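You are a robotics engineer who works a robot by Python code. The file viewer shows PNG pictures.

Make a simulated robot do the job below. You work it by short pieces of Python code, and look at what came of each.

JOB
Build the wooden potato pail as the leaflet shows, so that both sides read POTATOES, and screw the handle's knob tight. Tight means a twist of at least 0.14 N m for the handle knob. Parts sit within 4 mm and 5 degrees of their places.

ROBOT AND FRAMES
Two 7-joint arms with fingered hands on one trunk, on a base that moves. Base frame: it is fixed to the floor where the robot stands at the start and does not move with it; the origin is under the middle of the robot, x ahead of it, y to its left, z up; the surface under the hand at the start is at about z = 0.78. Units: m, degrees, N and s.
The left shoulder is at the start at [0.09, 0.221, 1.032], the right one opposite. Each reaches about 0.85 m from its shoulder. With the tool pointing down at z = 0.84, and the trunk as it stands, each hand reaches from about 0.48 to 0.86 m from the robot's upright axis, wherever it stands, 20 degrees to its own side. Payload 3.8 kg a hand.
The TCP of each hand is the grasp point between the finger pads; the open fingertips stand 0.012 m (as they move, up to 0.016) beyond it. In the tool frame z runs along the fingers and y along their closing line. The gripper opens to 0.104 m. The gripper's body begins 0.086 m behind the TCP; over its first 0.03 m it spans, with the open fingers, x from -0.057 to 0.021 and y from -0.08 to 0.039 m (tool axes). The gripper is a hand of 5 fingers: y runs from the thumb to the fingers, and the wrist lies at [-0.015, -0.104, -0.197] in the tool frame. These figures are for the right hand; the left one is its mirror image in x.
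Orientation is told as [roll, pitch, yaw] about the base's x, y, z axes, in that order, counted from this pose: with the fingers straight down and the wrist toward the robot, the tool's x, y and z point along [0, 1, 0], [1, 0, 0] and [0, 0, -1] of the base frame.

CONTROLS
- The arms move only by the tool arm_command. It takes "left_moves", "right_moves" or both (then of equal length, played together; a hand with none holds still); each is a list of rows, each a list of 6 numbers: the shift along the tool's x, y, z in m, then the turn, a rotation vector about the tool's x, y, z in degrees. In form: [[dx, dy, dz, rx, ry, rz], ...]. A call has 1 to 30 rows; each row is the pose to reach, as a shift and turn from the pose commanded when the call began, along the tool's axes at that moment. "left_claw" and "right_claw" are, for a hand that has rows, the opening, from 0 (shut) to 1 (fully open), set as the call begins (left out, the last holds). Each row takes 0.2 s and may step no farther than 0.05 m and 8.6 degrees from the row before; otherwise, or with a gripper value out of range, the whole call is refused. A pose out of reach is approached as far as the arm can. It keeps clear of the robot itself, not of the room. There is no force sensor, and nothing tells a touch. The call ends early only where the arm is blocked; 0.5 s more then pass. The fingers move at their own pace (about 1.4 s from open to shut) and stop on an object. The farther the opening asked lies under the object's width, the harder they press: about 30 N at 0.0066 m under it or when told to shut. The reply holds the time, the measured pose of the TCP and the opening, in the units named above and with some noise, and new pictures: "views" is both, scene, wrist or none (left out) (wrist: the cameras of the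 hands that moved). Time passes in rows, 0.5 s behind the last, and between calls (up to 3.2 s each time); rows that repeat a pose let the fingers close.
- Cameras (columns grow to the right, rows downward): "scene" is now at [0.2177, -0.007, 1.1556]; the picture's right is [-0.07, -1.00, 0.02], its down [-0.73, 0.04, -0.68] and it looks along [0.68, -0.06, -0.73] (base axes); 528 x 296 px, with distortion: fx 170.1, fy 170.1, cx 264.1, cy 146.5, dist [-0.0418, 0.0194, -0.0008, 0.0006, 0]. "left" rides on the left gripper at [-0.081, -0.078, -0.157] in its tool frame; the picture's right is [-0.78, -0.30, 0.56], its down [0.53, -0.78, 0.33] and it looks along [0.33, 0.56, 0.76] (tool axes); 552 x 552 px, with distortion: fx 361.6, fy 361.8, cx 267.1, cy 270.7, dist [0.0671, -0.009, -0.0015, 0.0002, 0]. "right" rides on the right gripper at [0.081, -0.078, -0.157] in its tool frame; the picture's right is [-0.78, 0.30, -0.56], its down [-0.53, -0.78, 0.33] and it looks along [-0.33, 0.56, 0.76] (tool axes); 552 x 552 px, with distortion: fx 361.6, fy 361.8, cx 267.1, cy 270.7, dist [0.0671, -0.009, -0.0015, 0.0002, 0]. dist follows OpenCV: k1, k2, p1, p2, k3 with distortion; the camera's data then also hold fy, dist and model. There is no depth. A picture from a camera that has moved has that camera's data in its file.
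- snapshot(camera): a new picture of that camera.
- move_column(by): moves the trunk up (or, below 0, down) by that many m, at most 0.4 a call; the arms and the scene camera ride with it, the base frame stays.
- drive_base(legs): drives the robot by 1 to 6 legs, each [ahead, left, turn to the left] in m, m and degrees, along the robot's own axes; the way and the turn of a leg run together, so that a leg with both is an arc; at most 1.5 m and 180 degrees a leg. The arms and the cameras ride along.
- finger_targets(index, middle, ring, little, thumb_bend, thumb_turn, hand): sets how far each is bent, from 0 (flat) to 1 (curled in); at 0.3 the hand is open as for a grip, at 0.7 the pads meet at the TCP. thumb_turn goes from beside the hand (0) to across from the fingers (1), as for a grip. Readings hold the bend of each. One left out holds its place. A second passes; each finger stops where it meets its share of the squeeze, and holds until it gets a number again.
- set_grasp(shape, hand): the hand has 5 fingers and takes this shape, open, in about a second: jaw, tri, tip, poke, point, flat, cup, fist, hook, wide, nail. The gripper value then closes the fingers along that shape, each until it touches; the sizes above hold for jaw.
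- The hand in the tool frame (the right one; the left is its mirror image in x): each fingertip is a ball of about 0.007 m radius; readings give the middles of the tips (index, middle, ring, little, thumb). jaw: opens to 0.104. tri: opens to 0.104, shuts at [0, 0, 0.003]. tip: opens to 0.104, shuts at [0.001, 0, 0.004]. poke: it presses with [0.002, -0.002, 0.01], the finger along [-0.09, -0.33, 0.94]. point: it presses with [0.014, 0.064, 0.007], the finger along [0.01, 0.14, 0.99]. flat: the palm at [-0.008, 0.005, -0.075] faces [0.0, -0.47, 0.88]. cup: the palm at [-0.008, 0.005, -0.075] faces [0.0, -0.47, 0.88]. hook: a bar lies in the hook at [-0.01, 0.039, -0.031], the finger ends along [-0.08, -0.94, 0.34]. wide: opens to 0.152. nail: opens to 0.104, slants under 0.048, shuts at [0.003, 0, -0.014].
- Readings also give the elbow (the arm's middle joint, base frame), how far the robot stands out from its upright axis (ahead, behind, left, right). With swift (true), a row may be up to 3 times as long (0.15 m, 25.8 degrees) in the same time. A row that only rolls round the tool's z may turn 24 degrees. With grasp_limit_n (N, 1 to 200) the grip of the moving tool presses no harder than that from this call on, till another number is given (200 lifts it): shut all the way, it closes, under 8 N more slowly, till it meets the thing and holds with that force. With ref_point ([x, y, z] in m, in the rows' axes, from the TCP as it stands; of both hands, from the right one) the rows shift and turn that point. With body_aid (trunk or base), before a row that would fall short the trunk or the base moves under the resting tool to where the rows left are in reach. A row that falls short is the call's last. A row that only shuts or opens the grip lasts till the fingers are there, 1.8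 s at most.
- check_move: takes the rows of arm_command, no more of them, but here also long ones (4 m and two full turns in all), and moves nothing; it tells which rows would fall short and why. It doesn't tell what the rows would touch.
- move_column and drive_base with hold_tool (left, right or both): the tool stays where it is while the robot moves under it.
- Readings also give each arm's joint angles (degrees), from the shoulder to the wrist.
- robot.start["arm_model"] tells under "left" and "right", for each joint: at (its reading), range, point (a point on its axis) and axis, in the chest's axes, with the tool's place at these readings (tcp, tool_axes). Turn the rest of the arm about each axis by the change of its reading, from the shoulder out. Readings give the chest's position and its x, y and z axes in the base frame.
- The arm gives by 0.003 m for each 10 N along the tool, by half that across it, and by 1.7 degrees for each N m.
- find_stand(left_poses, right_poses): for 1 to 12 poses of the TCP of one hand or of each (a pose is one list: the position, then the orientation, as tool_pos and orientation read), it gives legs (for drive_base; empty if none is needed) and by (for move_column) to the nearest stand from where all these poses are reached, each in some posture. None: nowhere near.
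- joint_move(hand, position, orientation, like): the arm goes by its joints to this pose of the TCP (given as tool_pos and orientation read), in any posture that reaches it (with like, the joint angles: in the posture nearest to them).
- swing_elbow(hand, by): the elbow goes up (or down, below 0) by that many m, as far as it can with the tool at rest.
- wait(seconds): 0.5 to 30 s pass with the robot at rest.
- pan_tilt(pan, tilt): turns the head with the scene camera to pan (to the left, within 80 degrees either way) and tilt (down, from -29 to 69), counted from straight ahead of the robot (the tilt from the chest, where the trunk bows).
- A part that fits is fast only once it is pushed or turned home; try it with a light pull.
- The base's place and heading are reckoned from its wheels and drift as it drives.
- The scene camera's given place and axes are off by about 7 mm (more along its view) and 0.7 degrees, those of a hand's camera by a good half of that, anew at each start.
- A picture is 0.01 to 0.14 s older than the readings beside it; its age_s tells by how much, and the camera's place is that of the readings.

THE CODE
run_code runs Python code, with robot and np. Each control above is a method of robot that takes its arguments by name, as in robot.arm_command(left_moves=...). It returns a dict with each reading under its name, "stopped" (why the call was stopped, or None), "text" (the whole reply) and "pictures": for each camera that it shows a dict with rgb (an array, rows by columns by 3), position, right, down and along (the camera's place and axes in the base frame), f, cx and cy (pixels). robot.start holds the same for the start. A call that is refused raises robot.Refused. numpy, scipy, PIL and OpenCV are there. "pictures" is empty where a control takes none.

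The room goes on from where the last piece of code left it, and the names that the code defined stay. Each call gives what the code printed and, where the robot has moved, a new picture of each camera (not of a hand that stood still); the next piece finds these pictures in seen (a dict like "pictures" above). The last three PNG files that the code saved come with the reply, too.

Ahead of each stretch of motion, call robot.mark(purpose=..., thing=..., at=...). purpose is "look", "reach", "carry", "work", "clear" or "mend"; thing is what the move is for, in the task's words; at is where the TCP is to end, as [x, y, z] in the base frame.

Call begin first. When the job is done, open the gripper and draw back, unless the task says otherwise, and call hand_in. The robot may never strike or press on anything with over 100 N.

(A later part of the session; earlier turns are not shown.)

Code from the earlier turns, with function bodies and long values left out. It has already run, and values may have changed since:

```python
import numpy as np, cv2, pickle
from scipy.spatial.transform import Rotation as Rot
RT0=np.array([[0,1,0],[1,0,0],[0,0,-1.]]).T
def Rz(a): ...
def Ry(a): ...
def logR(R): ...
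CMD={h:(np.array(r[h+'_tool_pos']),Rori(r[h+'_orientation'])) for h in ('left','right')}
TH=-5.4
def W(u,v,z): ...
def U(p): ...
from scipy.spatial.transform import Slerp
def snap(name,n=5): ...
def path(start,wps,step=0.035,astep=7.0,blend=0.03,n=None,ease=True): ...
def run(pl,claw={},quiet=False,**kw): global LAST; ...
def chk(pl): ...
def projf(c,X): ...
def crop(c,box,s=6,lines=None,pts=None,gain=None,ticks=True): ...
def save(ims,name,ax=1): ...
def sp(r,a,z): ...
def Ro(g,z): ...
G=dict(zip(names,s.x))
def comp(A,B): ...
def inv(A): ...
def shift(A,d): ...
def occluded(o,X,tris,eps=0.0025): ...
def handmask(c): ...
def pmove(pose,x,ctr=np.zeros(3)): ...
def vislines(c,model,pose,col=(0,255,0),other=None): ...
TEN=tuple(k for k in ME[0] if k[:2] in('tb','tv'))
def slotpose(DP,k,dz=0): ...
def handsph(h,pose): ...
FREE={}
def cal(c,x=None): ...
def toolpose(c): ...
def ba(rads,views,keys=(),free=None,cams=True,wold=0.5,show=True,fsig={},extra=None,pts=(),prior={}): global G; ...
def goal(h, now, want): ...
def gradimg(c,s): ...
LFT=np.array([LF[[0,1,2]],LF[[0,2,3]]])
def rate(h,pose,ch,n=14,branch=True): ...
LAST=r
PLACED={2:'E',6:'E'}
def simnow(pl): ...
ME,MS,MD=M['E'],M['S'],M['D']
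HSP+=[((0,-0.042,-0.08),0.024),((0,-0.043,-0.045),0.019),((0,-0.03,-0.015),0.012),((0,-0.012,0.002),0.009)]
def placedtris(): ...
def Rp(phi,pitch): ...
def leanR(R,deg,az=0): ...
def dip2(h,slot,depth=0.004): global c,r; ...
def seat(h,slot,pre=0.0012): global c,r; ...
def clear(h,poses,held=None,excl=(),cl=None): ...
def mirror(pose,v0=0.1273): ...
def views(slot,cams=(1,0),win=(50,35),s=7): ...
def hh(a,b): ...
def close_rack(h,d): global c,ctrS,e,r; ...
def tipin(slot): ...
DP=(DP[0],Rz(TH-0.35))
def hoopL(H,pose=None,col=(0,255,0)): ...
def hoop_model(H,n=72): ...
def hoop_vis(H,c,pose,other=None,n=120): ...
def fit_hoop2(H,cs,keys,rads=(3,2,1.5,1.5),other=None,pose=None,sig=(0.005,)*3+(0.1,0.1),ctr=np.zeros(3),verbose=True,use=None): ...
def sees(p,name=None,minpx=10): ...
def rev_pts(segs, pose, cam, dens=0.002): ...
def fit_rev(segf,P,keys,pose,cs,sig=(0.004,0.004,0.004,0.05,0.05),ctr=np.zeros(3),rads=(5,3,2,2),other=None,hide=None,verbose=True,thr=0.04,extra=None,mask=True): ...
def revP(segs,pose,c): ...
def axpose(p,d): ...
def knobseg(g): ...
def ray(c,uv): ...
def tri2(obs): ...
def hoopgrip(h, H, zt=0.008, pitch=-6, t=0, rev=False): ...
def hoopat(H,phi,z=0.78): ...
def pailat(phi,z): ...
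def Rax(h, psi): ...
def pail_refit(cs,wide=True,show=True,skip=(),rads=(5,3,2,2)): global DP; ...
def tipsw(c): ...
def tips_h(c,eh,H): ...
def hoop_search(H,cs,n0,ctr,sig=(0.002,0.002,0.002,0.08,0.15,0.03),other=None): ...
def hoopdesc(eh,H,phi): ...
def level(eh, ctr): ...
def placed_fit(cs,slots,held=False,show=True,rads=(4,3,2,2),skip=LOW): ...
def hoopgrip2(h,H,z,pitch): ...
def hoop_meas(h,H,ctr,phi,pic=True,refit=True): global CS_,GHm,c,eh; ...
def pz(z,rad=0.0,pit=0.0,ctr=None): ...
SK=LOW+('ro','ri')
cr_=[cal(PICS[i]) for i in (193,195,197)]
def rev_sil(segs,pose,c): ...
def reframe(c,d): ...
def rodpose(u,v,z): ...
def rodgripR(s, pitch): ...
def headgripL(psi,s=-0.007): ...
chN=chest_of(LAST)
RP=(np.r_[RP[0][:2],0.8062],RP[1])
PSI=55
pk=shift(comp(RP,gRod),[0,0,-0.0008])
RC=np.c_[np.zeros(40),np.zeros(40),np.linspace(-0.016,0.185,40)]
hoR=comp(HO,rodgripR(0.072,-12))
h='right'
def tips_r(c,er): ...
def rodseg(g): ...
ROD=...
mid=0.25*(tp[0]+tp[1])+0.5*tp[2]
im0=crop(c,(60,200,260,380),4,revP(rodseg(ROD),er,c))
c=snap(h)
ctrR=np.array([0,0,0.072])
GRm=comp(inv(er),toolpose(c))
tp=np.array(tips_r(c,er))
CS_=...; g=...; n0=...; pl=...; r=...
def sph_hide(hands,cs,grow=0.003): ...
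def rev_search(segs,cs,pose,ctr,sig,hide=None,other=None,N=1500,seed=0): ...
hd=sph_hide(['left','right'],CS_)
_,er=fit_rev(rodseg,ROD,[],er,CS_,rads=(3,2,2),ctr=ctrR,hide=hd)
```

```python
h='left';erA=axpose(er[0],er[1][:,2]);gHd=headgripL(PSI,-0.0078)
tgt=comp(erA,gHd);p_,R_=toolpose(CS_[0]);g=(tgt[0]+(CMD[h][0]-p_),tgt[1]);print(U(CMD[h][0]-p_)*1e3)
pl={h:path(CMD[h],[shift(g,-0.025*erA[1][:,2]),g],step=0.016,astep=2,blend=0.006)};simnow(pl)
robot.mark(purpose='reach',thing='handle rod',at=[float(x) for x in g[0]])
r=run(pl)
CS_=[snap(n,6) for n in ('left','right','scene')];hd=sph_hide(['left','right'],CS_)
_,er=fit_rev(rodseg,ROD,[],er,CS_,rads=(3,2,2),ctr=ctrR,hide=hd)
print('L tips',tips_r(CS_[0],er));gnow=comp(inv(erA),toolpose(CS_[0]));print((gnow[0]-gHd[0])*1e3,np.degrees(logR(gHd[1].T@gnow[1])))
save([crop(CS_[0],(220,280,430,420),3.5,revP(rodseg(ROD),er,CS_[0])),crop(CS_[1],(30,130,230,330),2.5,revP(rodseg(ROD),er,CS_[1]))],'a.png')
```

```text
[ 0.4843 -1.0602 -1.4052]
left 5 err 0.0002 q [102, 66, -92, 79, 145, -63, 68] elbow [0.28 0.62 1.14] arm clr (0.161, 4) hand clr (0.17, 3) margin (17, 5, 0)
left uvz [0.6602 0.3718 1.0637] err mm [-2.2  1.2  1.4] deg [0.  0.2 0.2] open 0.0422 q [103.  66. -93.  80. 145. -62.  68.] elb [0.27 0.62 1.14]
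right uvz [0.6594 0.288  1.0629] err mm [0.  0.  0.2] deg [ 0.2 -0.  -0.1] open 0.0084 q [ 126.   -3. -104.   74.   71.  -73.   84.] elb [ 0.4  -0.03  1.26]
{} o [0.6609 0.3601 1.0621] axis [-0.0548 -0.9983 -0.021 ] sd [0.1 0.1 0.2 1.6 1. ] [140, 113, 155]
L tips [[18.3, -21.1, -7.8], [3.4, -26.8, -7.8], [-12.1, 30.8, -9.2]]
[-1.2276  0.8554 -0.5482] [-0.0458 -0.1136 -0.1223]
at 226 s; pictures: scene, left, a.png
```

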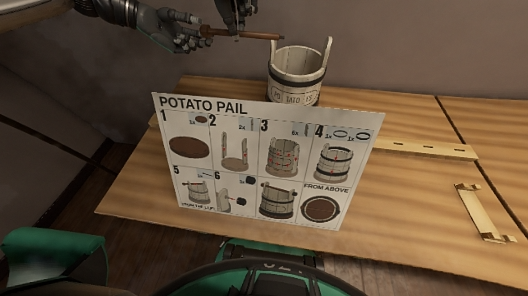

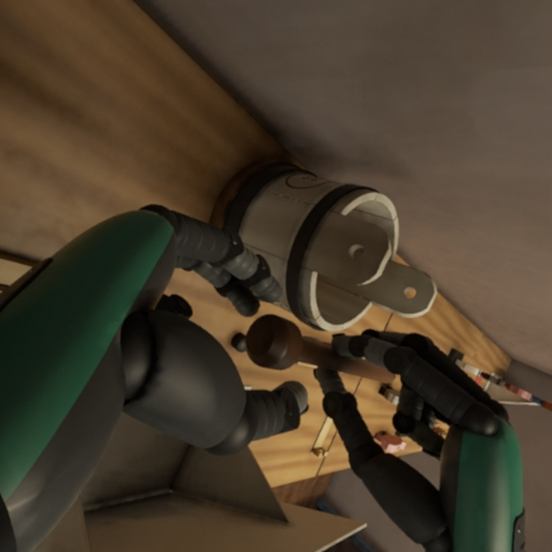

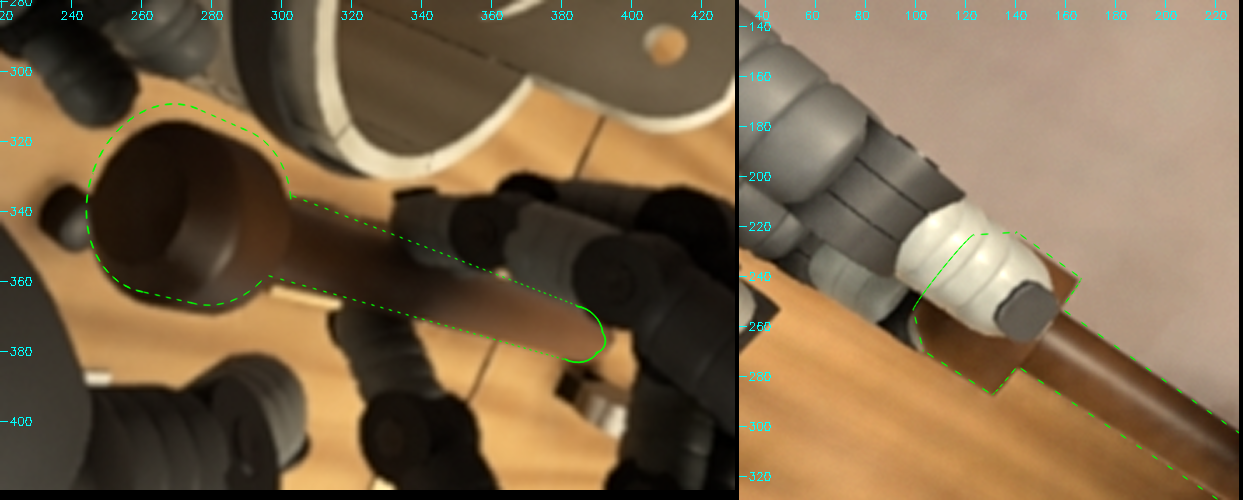

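```python
er=rev_search(rodseg(ROD),CS_,er,ctrR,(0.002,0.002,0.0015,0.03,0.03),hide=hd)
_,er=fit_rev(rodseg,ROD,[],er,CS_,rads=(3,2,2),ctr=ctrR,hide=hd)
erA=axpose(er[0],er[1][:,2])
print('L tips',tips_r(CS_[0],erA),'R tips',tips_r(CS_[1],erA));gnow=comp(inv(erA),toolpose(CS_[0]));print((gnow[0]-gHd[0])*1e3,np.degrees(logR(gHd[1].T@gnow[1])))
save([crop(CS_[0],(220,280,430,420),3.5,revP(rodseg(ROD),er,CS_[0])),crop(CS_[1],(80,200,420,460),2.1,revP(rodseg(ROD),er,CS_[1]))],'a.png')
```

```text
{} o [0.6595 0.3601 1.0635] axis [-0.0382 -0.9992 -0.0154] sd [0.1 0.1 0.1 1.3 0.8] [147, 108, 156]
L tips [[23.8, -18.3, -7.6], [10.3, -26.9, -7.8], [-16.6, 26.3, -9.4]] R tips [[14.3, -1.4, 62.5], [14.0, -1.0, 79.7], [-9.5, -5.7, 72.3]]
[ 1.3793  0.0578 -0.6438] [ 0.3726  1.1761 -0.0978]
at 226 s; pictures: a.png
```

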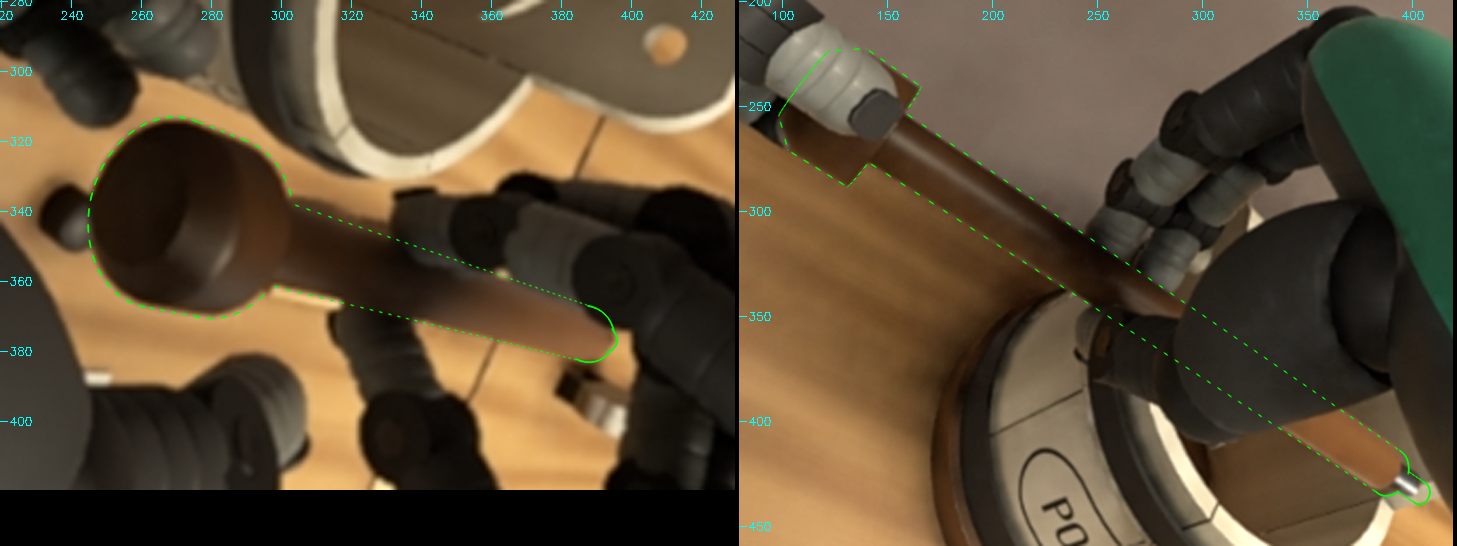

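```python
g=shift(CMD[h],erA[1]@[-0.0014,0,0.001])
r=run({h:[g]*4},claw={h:0},grasp_limit_n=20)
def rod_meas(n0,ctr,sig=(0.001,0.001,0.001,0.02,0.02),hands=('left','right'),other=None,wide=True):
    global CS_,er,hd
    CS_=[snap(n,6) for n in ('left','right','scene')];hd=sph_hide(hands,CS_)
    er=rev_search(rodseg(ROD),CS_,n0,ctr,sig,hide=hd,other=other) if wide else n0
    _,er=fit_rev(rodseg,ROD,[],er,CS_,rads=(3,2,2),ctr=ctr,hide=hd,other=other);er=axpose(er[0],er[1][:,2])
    print('L tips',tips_r(CS_[0],er))
rod_meas(er,ctrR);print('R tips',tips_r(CS_[1],er),r['left_fingertips'])
save([crop(CS_[0],(220,280,430,420),3.5,revP(rodseg(ROD),er,CS_[0])),crop(CS_[1],(80,200,420,460),2.1,revP(rodseg(ROD),er,CS_[1]))],'a.png')
```

```text
left uvz [0.6606 0.3723 1.0635] err mm [-0.4  2.7  1.2] deg [0.1 0.2 0. ] open 0.0218 q [103.  66. -93.  81. 145. -62.  68.] elb [0.27 0.62 1.14]
right uvz [0.6591 0.2882 1.0634] err mm [-0.3  0.2  0.7] deg [ 0.2 -0.1 -0.1] open 0.0082 q [ 126.   -3. -104.   74.   71.  -73.   84.] elb [ 0.4  -0.03  1.26]
{} o [0.6597 0.3594 1.0612] axis [-0.0447 -0.999   0.0042] sd [0.1 0.1 0.1 2.  1. ] [113, 104, 126]
L tips [[14.0, -4.0, -7.0], [0.3, -15.1, -8.0], [-12.3, 19.3, -7.8]]
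R tips [[11.4, -0.9, 61.5], [13.0, 0.3, 79.0], [-10.4, -3.7, 72.8]] [[-0.0086, 0.0145, 0.0043], [0.009, 0.0158, 0.0038], [0.0249, -0.0066, -0.0567], [0.0361, -0.0079, -0.0643], [-0.0003, -0.0197, 0.0032]]
at 227 s; pictures: scene, left, a.png
```

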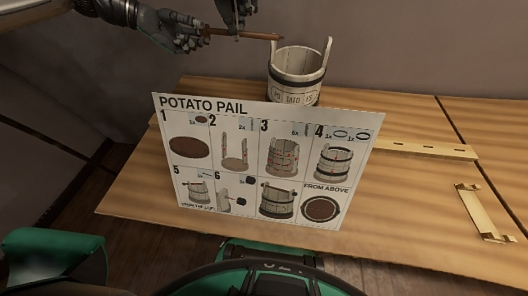

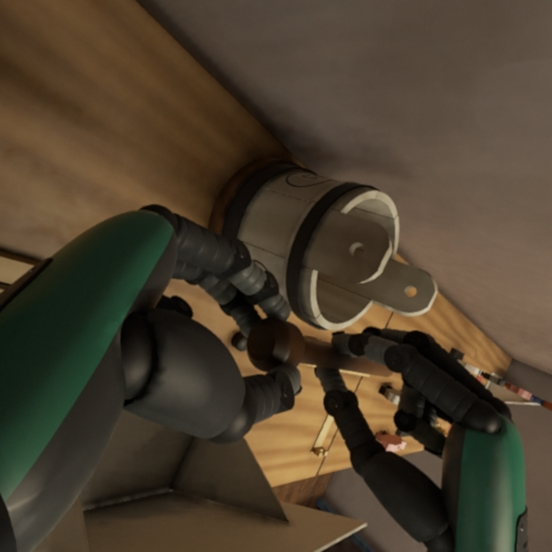

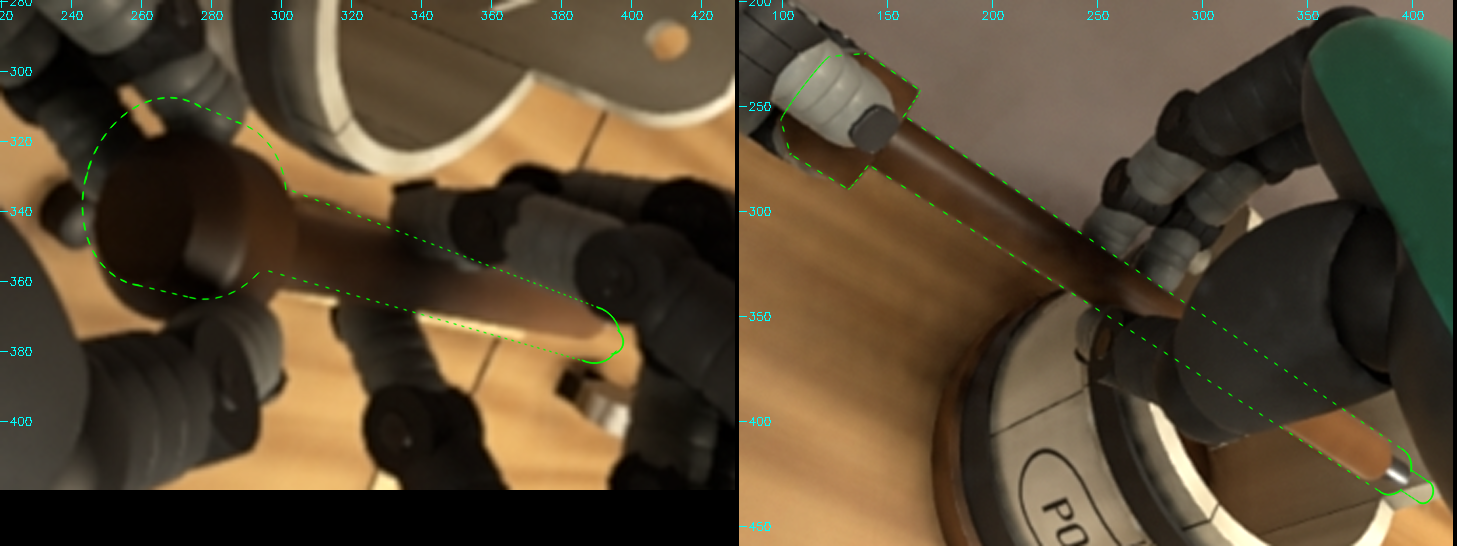

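```python
def circ(c):
    A,B,C=tipsw(c);a=A-C;b=B-C;n=np.cross(a,b);return C+np.cross((a@a)*b-(b@b)*a,n)/(2*n@n)
ctrH_=np.array([0,0,-0.0078])
def rod_init(c,axis): return axpose(circ(c)+0.0078*np.array(axis),axis)
n0=rod_init(CS_[0],er[1][:,2]);print(U(n0[0]))
er=rev_search(rodseg(ROD),CS_,n0,ctrH_,(0.001,0.001,0.0012,0.03,0.03),hide=hd,N=3000)
_,er=fit_rev(rodseg,ROD,[],er,CS_,rads=(3,2,2),ctr=ctrH_,hide=hd);er=axpose(er[0],er[1][:,2])
print('L tips',tips_r(CS_[0],er),'R tips',tips_r(CS_[1],er))
save([crop(CS_[0],(220,280,430,420),3.5,revP(rodseg(ROD),er,CS_[0])),crop(CS_[1],(80,200,420,460),2.1,revP(rodseg(ROD),er,CS_[1]))],'a.png')
```

```text
[0.6566 0.3595 1.0643]
{} o [0.6569 0.3588 1.0647] axis [-0.0268 -0.9992 -0.0281] sd [0.1 0.2 0.2 1.5 1. ] [119, 105, 167]
L tips [[16.9, -7.8, -7.2], [3.2, -18.9, -8.0], [-9.4, 15.5, -9.2]] R tips [[13.1, -2.5, 61.1], [14.3, -0.7, 78.6], [-9.0, -4.9, 72.1]]
at 227 s; pictures: a.png
```

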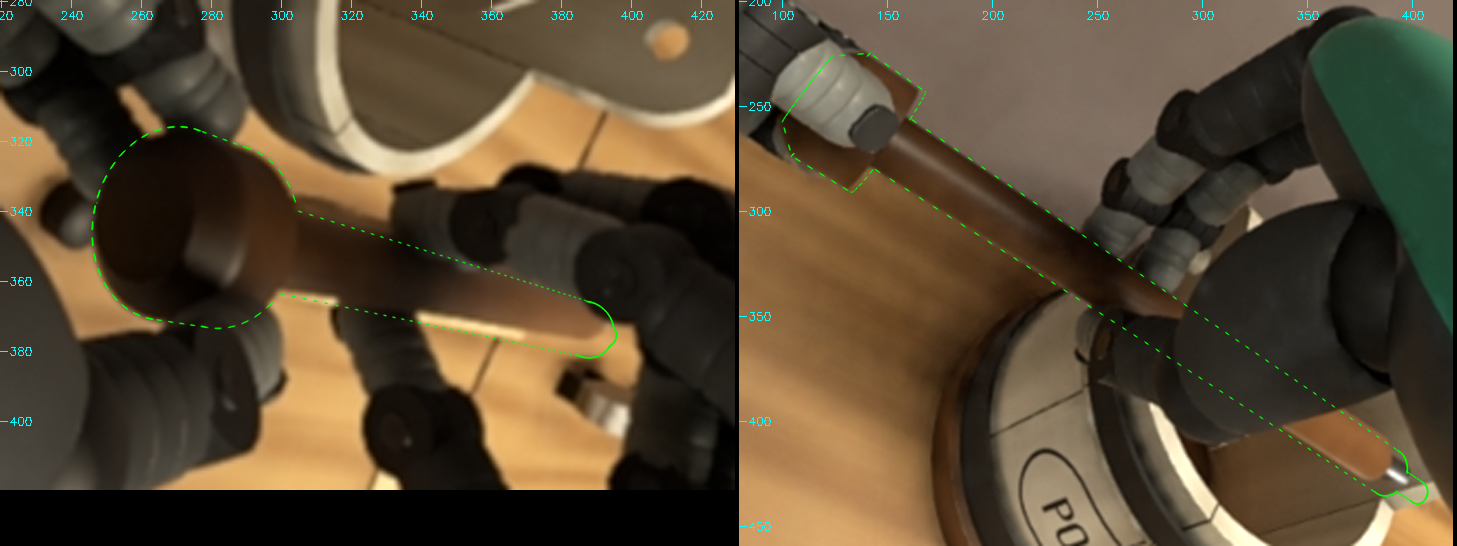

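```python
g=CMD['right']
robot.mark(purpose='clear',thing='handle rod',at=[float(x) for x in g[0]])
r=run({'right':[g,g]},claw={'right':0.36})
def rod_meas(n0=None,sig=(0.001,0.001,0.0012,0.04,0.04),hands=('left','right'),other=None,wide=True,cs=None):
    global CS_,er,hd,GLm
    CS_=cs or [snap(n,6) for n in ('left','right','scene')];hd=sph_hide(hands,CS_,0.0)
    if n0 is None:n0=comp(toolpose(CS_[0]),inv(GLm))
    er=rev_search(rodseg(ROD),CS_,n0,ctrH_,sig,hide=hd,other=other,N=2500) if wide else n0
    _,er=fit_rev(rodseg,ROD,[],er,CS_,rads=(3,2,2),ctr=ctrH_,hide=hd,other=other);er=axpose(er[0],er[1][:,2]);tp_=toolpose(CS_[0]);GLm=comp(inv(er),tp_)
    print('L tips',tips_r(CS_[0],er),'axis in tool deg',np.degrees(tp_[1].T@er[1][:,2])[:2].round(2),'open',LAST['left_opening'],'t',LAST['t'])
GLm=comp(inv(er),toolpose(CS_[0]));rod_meas()
save([crop(CS_[0],(220,280,430,420),3.5,revP(rodseg(ROD),er,CS_[0])),crop(CS_[1],(80,200,420,460),2.1,revP(rodseg(ROD),er,CS_[1]))],'a.png')
save([crop(CS_[2],(150,0,300,70),8,revP(rodseg(ROD),er,CS_[2]))],'b.png')
```

```text
left uvz [0.6607 0.3725 1.0635] err mm [-0.3  2.9  1.2] deg [0.1 0.2 0.1] open 0.0188 q [103.  66. -93.  81. 145. -62.  68.] elb [0.27 0.62 1.14]
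right uvz [0.659  0.2882 1.0633] err mm [-0.4  0.2  0.6] deg [ 0.2 -0.  -0.1] open 0.0381 q [ 126.   -3. -104.   74.   71.  -73.   84.] elb [ 0.4  -0.03  1.26]
{} o [0.6568 0.3599 1.0645] axis [-0.0329 -0.9976 -0.0605] sd [0.1 0.1 0.1 1.1 0.9] [153, 149, 195]
L tips [[17.2, -7.8, -6.1], [3.5, -18.9, -6.5], [-9.3, 14.5, -8.9]] axis in tool deg [0.08 2.54] open 0.0188 t 228.7
at 229 s; pictures: scene, right, left, a.png, b.png
```

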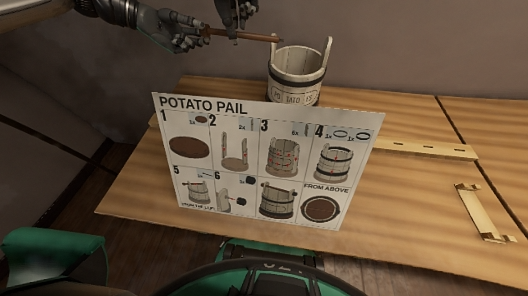

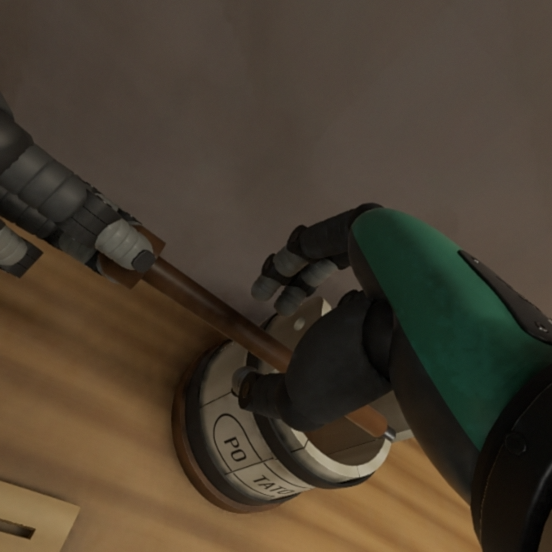

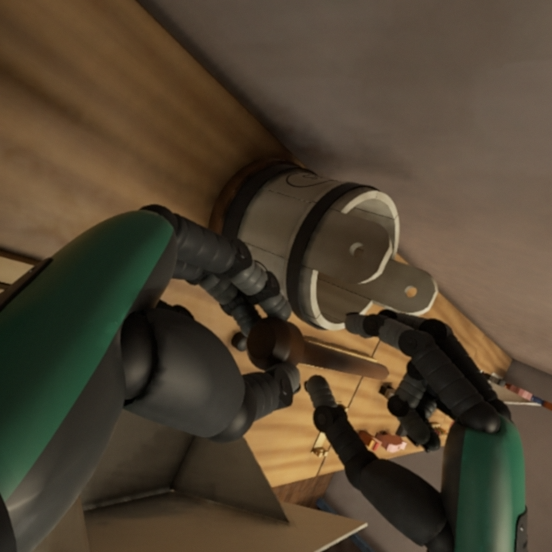

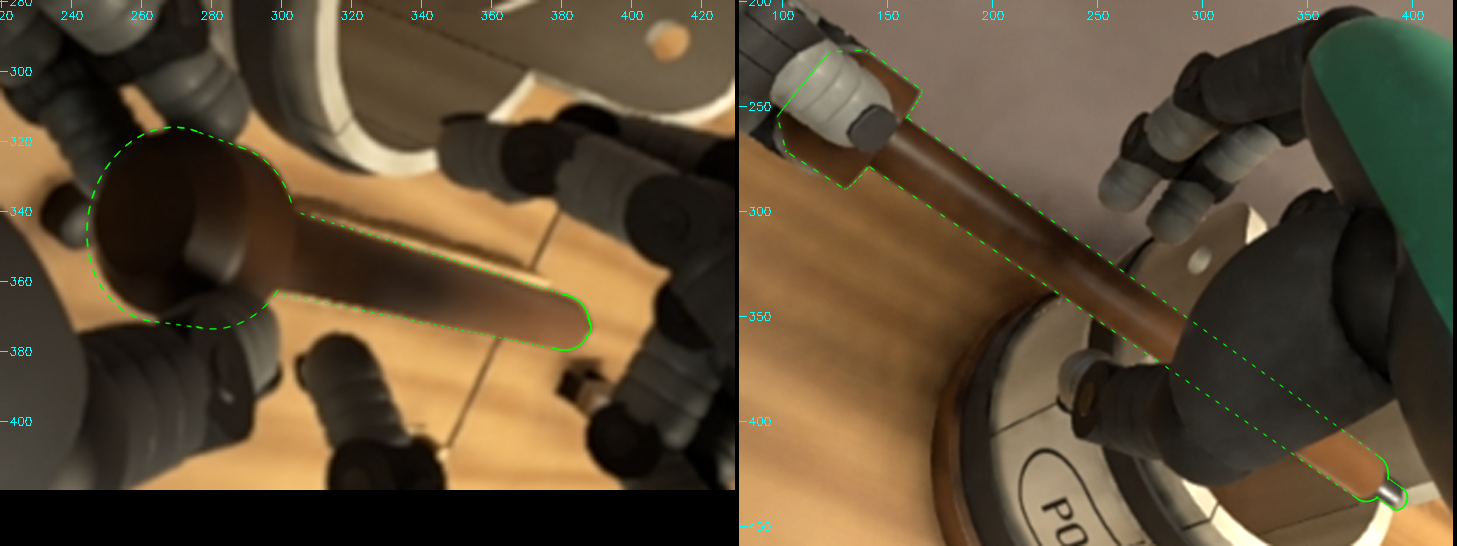

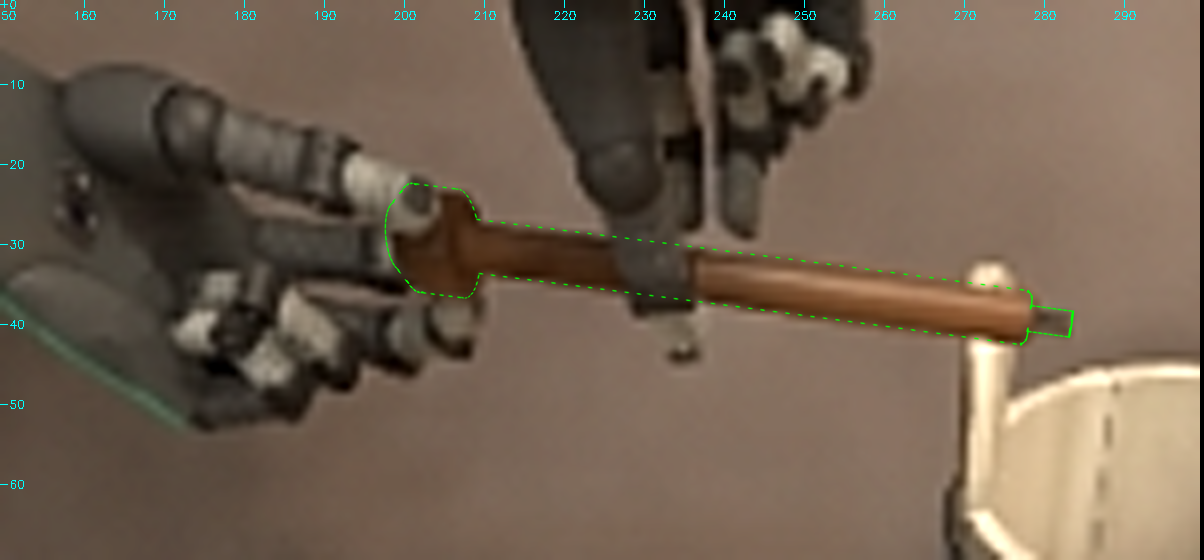

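```python
def holes():
    out=[]
    for k in (6,2):
        s=slotpose(DP,k);out.append(s[0]+s[1]@sp(Ro(G,G['Hh'])-G['T']/2,0,G['Hh']))
    return out
hL,hR=holes();print(U(hL),U(hR),np.linalg.norm(hL-hR))
def vcam(h,pose):
    c0=CS_[0 if h=='left' else 1];p0,R0=toolpose(c0);x=dict(c0);x['position']=pose[0]+pose[1]@R0.T@(c0['position']-p0)
    for k in('right','down','along'):x[k]=pose[1]@R0.T@c0[k]
    return x
def RyP(phi,pitch): return Rz(TH+phi)@Ry(pitch)@RT0
pts=np.array([hL+Rz(TH)@[0,0.06,0],hL,(hL+hR)/2,hR+Rz(TH)@[0,0.006,0],hR+Rz(TH)@[0,-0.02,0]])
for pos,ph_,pit in (((0.66,-0.06,0.97),36,-24),((0.64,-0.03,1.0),30,-24),((0.62,0.0,1.0),30,-20),((0.64,-0.03,1.0),45,-24),((0.62,-0.03,0.98),45,-30),((0.62,0.03,1.0),25,-24),((0.60,-0.01,0.98),40,-20)):
    po=(W(*pos),RyP(ph_,pit));x=vcam('right',po);print(pos,ph_,pit,'cam',U(x['position']).round(2),projf(x,pts).round().astype(int).tolist(),rate('right',po,chN)[:2]);clear('right',[po])
```

```text
[0.7442 0.2112 0.9942] [0.7457 0.0483 0.9942] 0.16297501671332015
(0.66, -0.06, 0.97) 36 -24 cam [ 0.5  -0.08  1.09] [[102, -14], [140, 33], [196, 100], [251, 167], [271, 191]] (34, np.float64(0.144))
 hand mm [93] wall 0.169
(0.64, -0.03, 1.0) 30 -24 cam [ 0.47 -0.03  1.12] [[89, 29], [132, 79], [192, 147], [250, 212], [270, 235]] (24, np.float64(0.109))
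 hand mm [82] wall 0.193
(0.62, 0.0, 1.0) 30 -20 cam [0.46 0.   1.13] [[136, 44], [178, 94], [235, 163], [290, 228], [309, 251]] (21, np.float64(0.093))
 hand mm [80] wall 0.21
(0.64, -0.03, 1.0) 45 -24 cam [ 0.48 -0.07  1.12] [[172, 80], [199, 118], [239, 175], [282, 235], [298, 258]] (33, np.float64(0.148))
 hand mm [84] wall 0.185
(0.62, -0.03, 0.98) 45 -30 cam [ 0.45 -0.08  1.08] [[182, 97], [209, 130], [251, 180], [297, 233], [314, 253]] (27, np.float64(0.13))
 hand mm [99] wall 0.208
(0.62, 0.03, 1.0) 25 -24 cam [0.46 0.04 1.12] [[124, 70], [171, 121], [236, 189], [296, 252], [317, 273]] (17, np.float64(0.061))
 hand mm [69] wall 0.216
(0.6, -0.01, 0.98) 40 -20 cam [ 0.44 -0.03  1.11] [[207, 57], [237, 99], [283, 160], [329, 222], [346, 244]] (21, np.float64(0.101))
 hand mm [96] wall 0.225
at 229 s; pictures: none, as the robot has not moved
```

```python
def axis_pose(d,dx=0,dy=0):
    # rod pose on the holes' axis; d = how far the head's shoulder is from the left ear's outer face
    hL,hR=holes();a=(hR-hL)/np.linalg.norm(hR-hL);p=axpose(hL-a*(G['T']/2+d),a);return p[0]+p[1]@[dx,dy,0],p[1]
LT=ROD['L']+ROD['tl']
pV=(W(0.66,-0.06,0.985),RyP(42,-24));gR=CMD['right']
wR=[shift(gR,[0,0,0.04]),(W(0.63,0.14,1.11),RyP(15,-15)),(W(0.64,-0.03,1.05),RyP(36,-22)),pV]
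gI=goal('left',er,axis_pose(LT+0.010));gL=CMD['left']
pR_=path(gR,wR,blend=0.02)
pL_=[gL]*2+path(gL,[(0.5*(gL[0]+gI[0])+Rz(TH)@[-0.012,0.03,0.005],Slerp([0,1],Rot.from_matrix([gL[1],gI[1]]))(0.6).as_matrix()),shift(gI,Rz(TH)@[0,0.006,0]),gI],blend=0.01,n=len(pR_)-2)
pl={'left':pL_,'right':pR_};simnow(pl);clear('right',pR_);clear('left',pL_,comp(inv(er),gL),cl=RC);print(hh(pR_,pL_));chk(pl)
robot.mark(purpose='carry',thing='handle rod',at=[float(x) for x in gI[0]])
r=run(pl)
def rod_report():
    hL,hR=holes();A=axis_pose(0);o=A[1].T@(er[0]-A[0]);d=A[1].T@er[1][:,2]
    at=lambda s:((o+d*(s-o[2])/d[2])[:2]*1e3).round(1)
    print('head gap mm',round(-o[2]*1e3,1),'angle deg (to wall, up)',np.degrees(d[:2]).round(2),'off at head',at(o[2]),'hole1',at(G['T']/2),'shaft end',at(o[2]+ROD['L']),'hole2',at(G['T']/2+0.163))
def rod_pics(bL=(250,290,450,420),bR=(100,0,320,230)):
    oth=placedtris();ims=[]
    for x,b,s in ((CS_[0],bL,4),(CS_[1],bR,3)):
        X,T,ok=rev_sil(rodseg(ROD),er,x);ok&=~occluded(np.array(x['position']),X,oth,0.001)
        ims.append(crop(x,b,s,[(np.array([p-0.0006*t,p+0.0006*t]),(0,255,0)) for p,t in zip(X[ok],T[ok])]+[l for k in (2,6) for l in vislines(x,ME,slotpose(DP,k),(255,0,255),other=oth)]))
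    save(ims,'a.png')
def rod_full(sig=(0.001,0.001,0.0012,0.02,0.02)):
    cs=[snap(n,6) for n in ('left','right','scene')];pail_refit(cs,wide=False,rads=(3,2,2),skip=SK);cs=[cal(x) for x in cs]
    rod_meas(cs=cs,other=np.vstack([placedtris(),LFT]),sig=sig);rod_report();rod_pics()
rod_full()
```

```text
left 15 err 0.0002 q [92, 42, -90, 33, 155, -76, 48] elbow [0.36 0.54 1.1 ] arm clr (0.093, 14) hand clr (0.168, 0) margin (9, 5, 12)
right 15 err 0.0001 q [113, 72, -108, 106, 109, -25, -18] elbow [ 0.25 -0.35  1.15] arm clr (0.148, 9) hand clr (0.08, 13) margin (19, 2, 0)
 hand mm [96, 104, 97, 99, 108, 121, 121, 102, 88, 84, 89, 95, 91, 92, 95] wall 0.166
 hand mm [159, 159, 162, 169, 177, 185, 194, 201, 203, 202, 202, 202, 201, 198, 195] wall 0.074
 part mm [77, 77, 72, 65, 58, 50, 44, 40, 32, 25, 22, 20, 19, 16, 13]
0.057
every row is in reach
left uvz [0.7444 0.4241 0.9927] err mm [-1.8  1.5  1.3] deg [0.  0.2 0.1] open 0.0188 q [ 86.  44. -74.  36. 141. -77.  53.] elb [0.36 0.54 1.09]
right uvz [ 0.6595 -0.0583  0.9842] err mm [-0.5  1.7 -0.8] deg [-0.1 -0.1 -0.2] open 0.0384 q [ 107.   72. -100.  107.  106.  -26.  -16.] elb [ 0.26 -0.35  1.14]
[('l', 235, 0.33, 1.0), ('r', 236, 0.38, 1.1), ('s', 237, 0.32, 0.3)]
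D1 uvz [0.7452 0.1293 0.8047] rot(n,t,z) [-0.  -0.   0.4] sd [0.4 0.4 0.2] [0.  0.  0.1]
{} o [0.7435 0.4124 0.9931] axis [ 0.0085 -0.9999  0.0085] sd [0.1 0.3 0.5 2.2 1.1] [157, 32, 203]
L tips [[16.4, -7.6, -7.5], [4.1, -18.6, -8.1], [-10.1, 14.6, -10.0]] axis in tool deg [-0.11  2.13] open 0.0188 t 232.3
head gap mm 197.3 angle deg (to wall, up) [0.06 0.47] off at head [ 0.4 -0.9] hole1 [0.6 0.7] shaft end [0.6 0.5] hole2 [0.8 2.1]
at 232 s; pictures: scene, right, left, a.png
```

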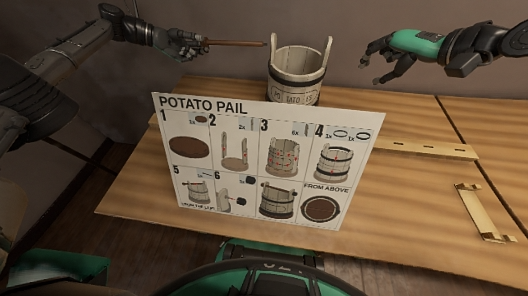

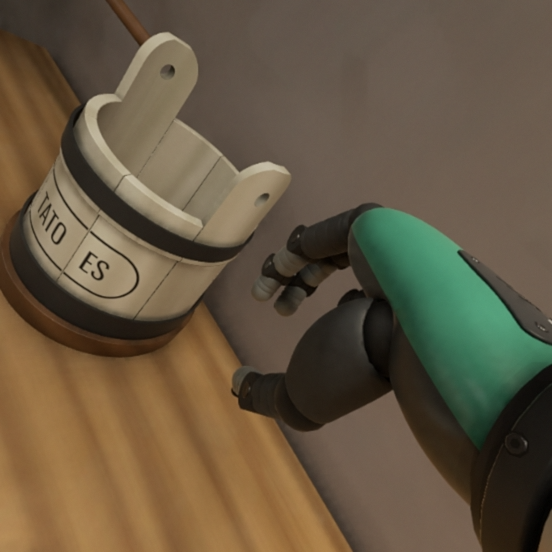

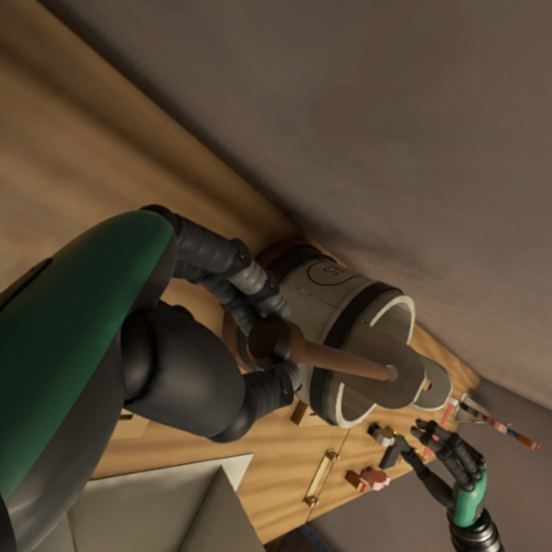

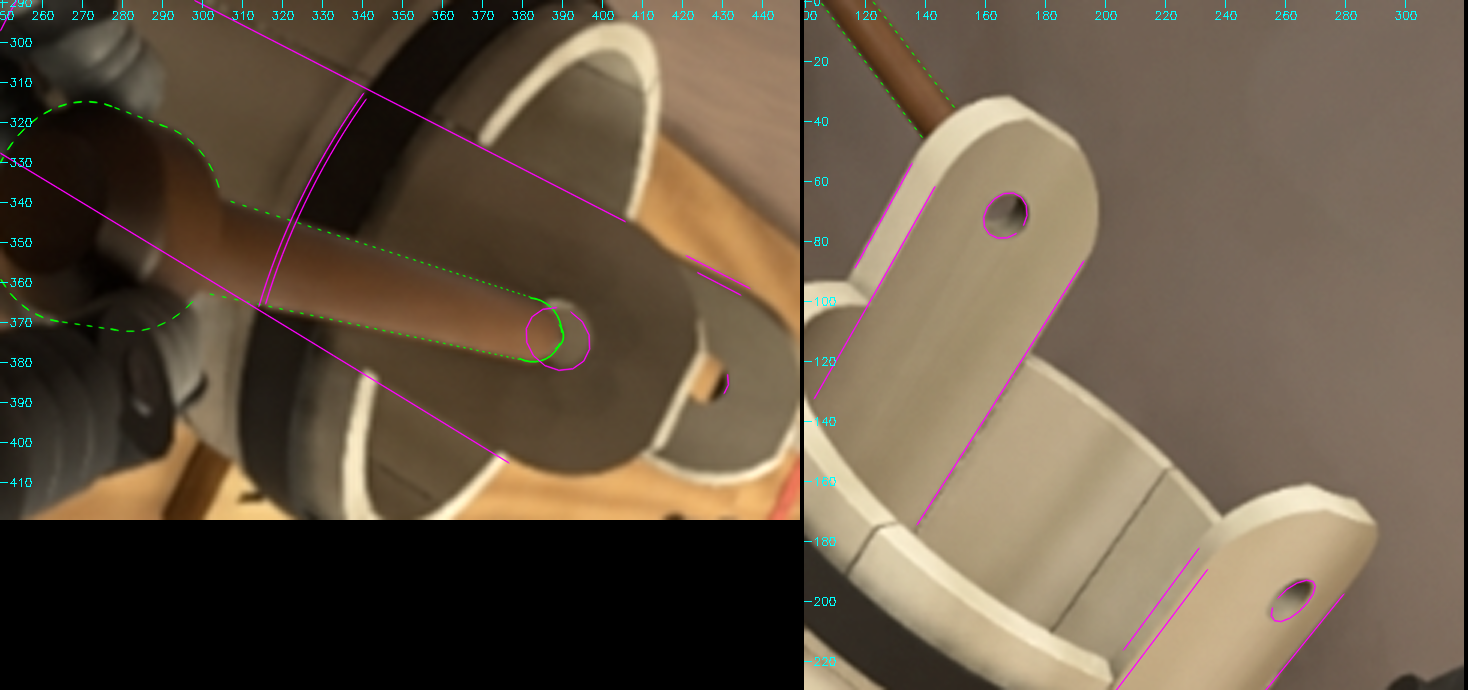

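```python
print(list(ME[0]))
def holes_fit(cs,show=True):
    it=[('D','D1',tuple(k for k in MD[0] if k!='rim'))];pr={}
    for s,m in PLACED.items():
        if s in (2,6):
            k='p%d'%s;FREE[k]=slotpose(DP,s);it.append((m,k,TEN+SK));pr[k]=(slotpose(DP,s),np.array([0.0005,0.0005,0.0004,0.006,0.012,0.015]),np.zeros(3))
        else: it.append((m,('slot','D1',s),TEN+SK))
    FREE['D1']=DP
    ba((3,2,1.5),[(x,it) for x in cs],free=list(pr),cams=False,prior=pr,show=False)
    hs=[FREE['p%d'%k][0]+FREE['p%d'%k][1]@sp(Ro(G,G['Hh'])-G['T']/2,0,G['Hh']) for k in (6,2)]
    print('holes',U(hs[0]).round(4),U(hs[1]).round(4));return hs
hs=holes_fit(CS_);print(U(np.array(holes())).round(4))
CS_=[cal(x) for x in CS_]
def earL(x): return [l for k in (2,6) for l in vislines(x,ME,FREE['p%d'%k],(255,0,255),other=placedtris())]
save([np.hstack([crop(CS_[0],(370,350,440,400),10,earL(CS_[0])+revP(rodseg(ROD),er,CS_[0]),gain=2.6),crop(CS_[0],(370,350,440,400),10,gain=2.6)]),np.hstack([crop(CS_[1],(150,55,185,90),14,earL(CS_[1])),crop(CS_[1],(245,182,280,217),14,earL(CS_[1]))])],'a.png',0)
save([crop(CS_[2],(190,20,340,70),9,revP(rodseg(ROD),er,CS_[2])+earL(CS_[2]))],'b.png')
```

```text
['ob', 'ib', 'o-', 'i-', 'b-', 'o+', 'i+', 'b+', 'ho', 'hi', 'ro', 'ri', 'tb0', 'tv0', 'tb1', 'tv1', 'tb2', 'tv2', 'tb3', 'tv3']
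holes [0.7458 0.2119 0.9939] [0.7449 0.0484 0.994 ]
[[0.7445 0.2108 0.9941]
 [0.7457 0.0478 0.9941]]
at 232 s; pictures: a.png, b.png
```

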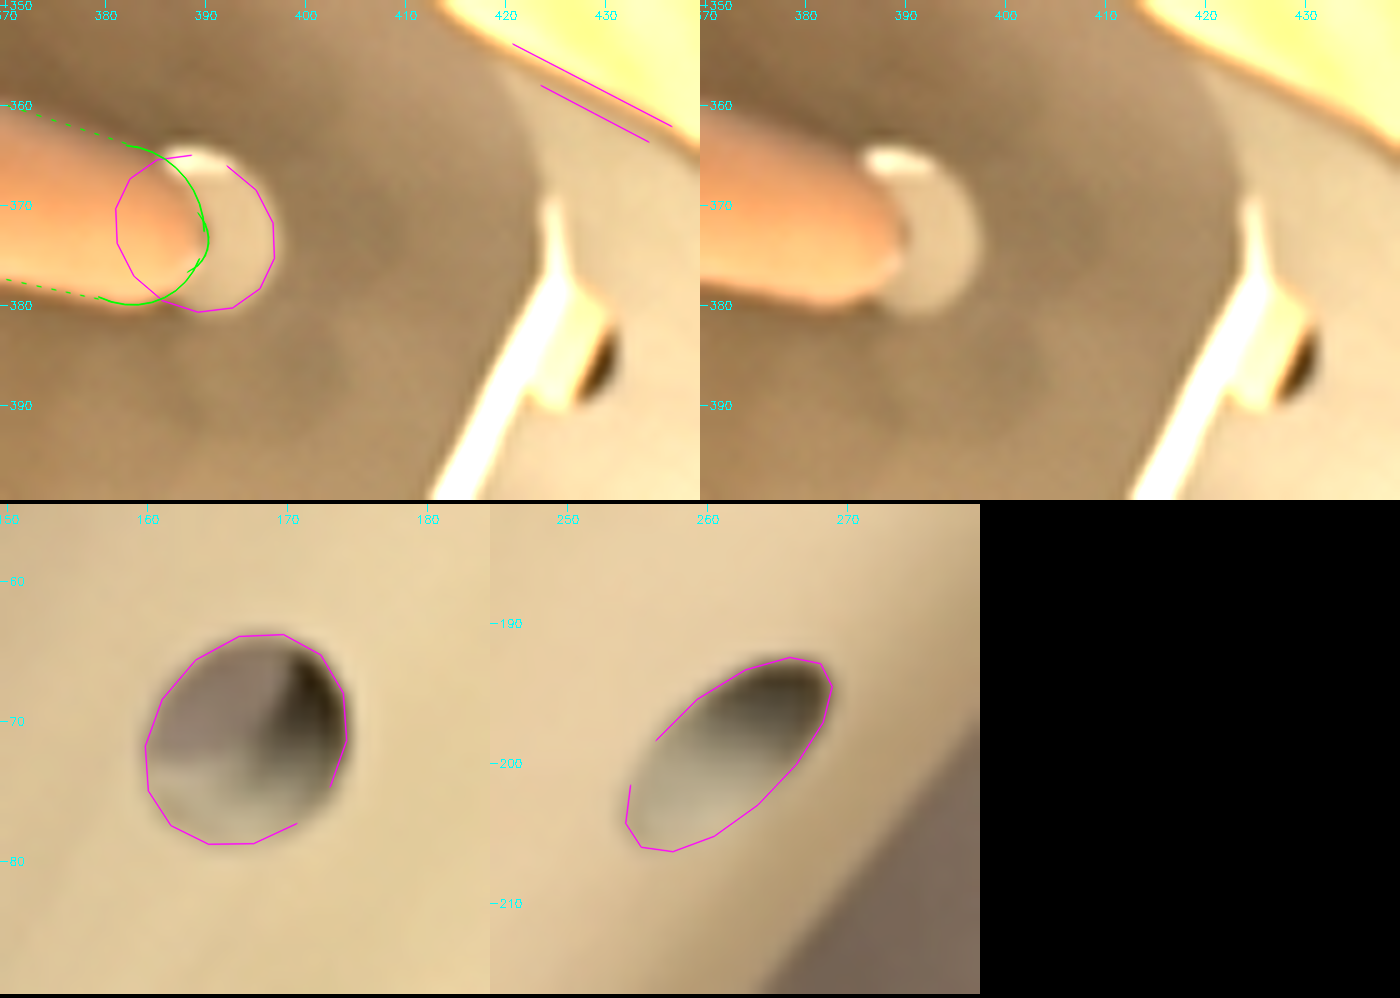

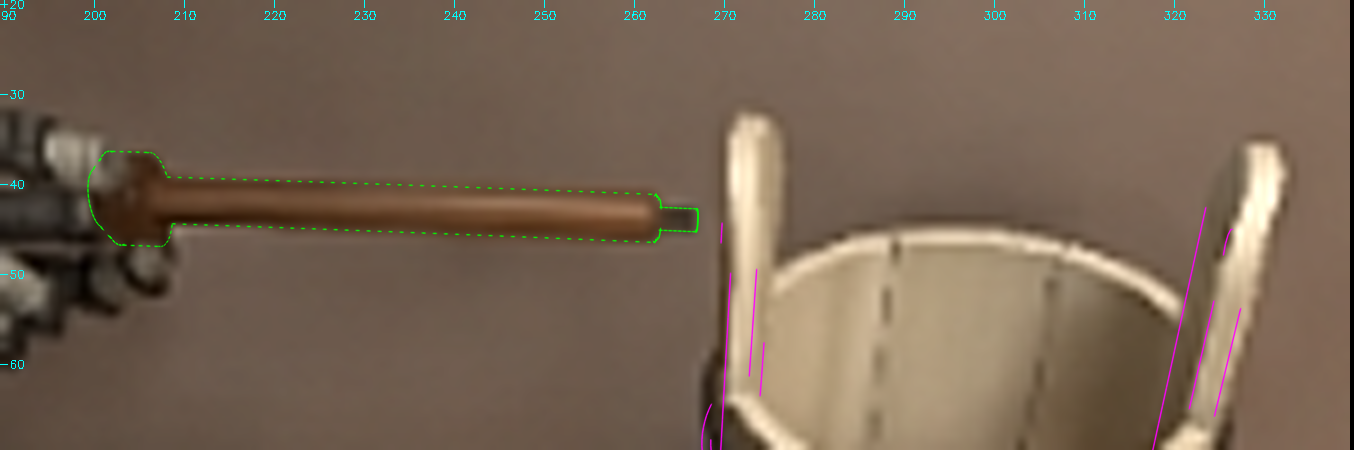

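```python
HOL=hs
def holes(): return HOL
def rod_full(sig=(0.001,0.001,0.0012,0.015,0.015),refit_holes=True,bL=(300,320,450,420),bR=(100,0,320,230)):
    global HOL
    cs=[snap(n,6) for n in ('left','right','scene')];D0=DP;pail_refit(cs,wide=False,rads=(3,2,2),skip=SK);cs=[cal(x) for x in cs]
    if refit_holes: HOL=holes_fit(cs);cs=[cal(x) for x in cs]
    else: HOL=[p+DP[0]-D0[0] for p in HOL]
    rod_meas(cs=cs,other=np.vstack([placedtris(),LFT]),sig=sig);rod_report()
    oth=placedtris();ims=[]
    for x,b,s in ((CS_[0],bL,5),(CS_[1],bR,3)):
        X,T,ok=rev_sil(rodseg(ROD),er,x);ok&=~occluded(np.array(x['position']),X,oth,0.001)
        ims.append(crop(x,b,s,[(np.array([p-0.0006*t,p+0.0006*t]),(0,255,0)) for p,t in zip(X[ok],T[ok])]+earL(x)))
    save(ims,'a.png')
rod_meas(cs=CS_,other=np.vstack([placedtris(),LFT]),wide=False);rod_report()
h='left';g1=goal(h,er,axis_pose(LT+0.003));g2=goal(h,er,axis_pose(ROD['L']+0.003))
robot.mark(purpose='work',thing='handle rod',at=[float(x) for x in goal(h,er,axis_pose(0))[0]])
r=run({h:[g1,(0.4*g1[0]+0.6*g2[0],g2[1]),g2]})
rod_full()
```

```text
{} o [0.7435 0.4123 0.993 ] axis [ 0.0083 -0.9999  0.0087] sd [0.1 0.3 0.4 2.2 1.1] [157, 31, 202]
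L tips [[16.5, -7.5, -7.5], [4.2, -18.5, -8.2], [-10.1, 14.7, -10.1]] axis in tool deg [-0.12  2.13] open 0.0188 t 232.3
head gap mm 196.0 angle deg (to wall, up) [0.77 0.47] off at head [-3.3 -0.8] hole1 [-0.6  0.9] shaft end [-0.9  0.7] hole2 [1.6 2.2]
left uvz [0.7491 0.4061 0.9916] err mm [-0.4  1.8 -0.6] deg [ 0.1  0.1 -0.1] open 0.0188 q [ 86.  42. -74.  37. 140. -76.  54.] elb [0.36 0.54 1.09]
right uvz [ 0.6596 -0.0582  0.9841] err mm [-0.4  1.8 -0.9] deg [-0.1 -0.1 -0.2] open 0.0384 q [ 107.   72. -100.  107.  105.  -26.  -16.] elb [ 0.26 -0.35  1.14]
[('l', 238, 0.33, 1.1), ('r', 239, 0.33, 0.9), ('s', 240, 0.31, 0.3)]
D1 uvz [0.745  0.129  0.8048] rot(n,t,z) [-0.  -0.   0.2] sd [0.4 0.4 0.2] [0.  0.  0.1]
holes [0.7455 0.2116 0.9939] [0.7449 0.0484 0.9939]
{} o [0.7472 0.3948 0.9925] axis [-0.0128 -0.9999 -0.0044] sd [0.1 0.3 0.4 2.2 1.2] [151, 50, 161]
L tips [[16.3, -7.7, -7.2], [4.0, -18.7, -7.8], [-10.2, 14.5, -9.7]] axis in tool deg [0.12 2.18] open 0.0188 t 233.4
head gap mm 178.9 angle deg (to wall, up) [-0.5  -0.25] off at head [ 0.9 -1.5] hole1 [-0.7 -2.2] shaft end [-0.6 -2.2] hole2 [-2.1 -3. ]
at 233 s; pictures: scene, left, a.png
```

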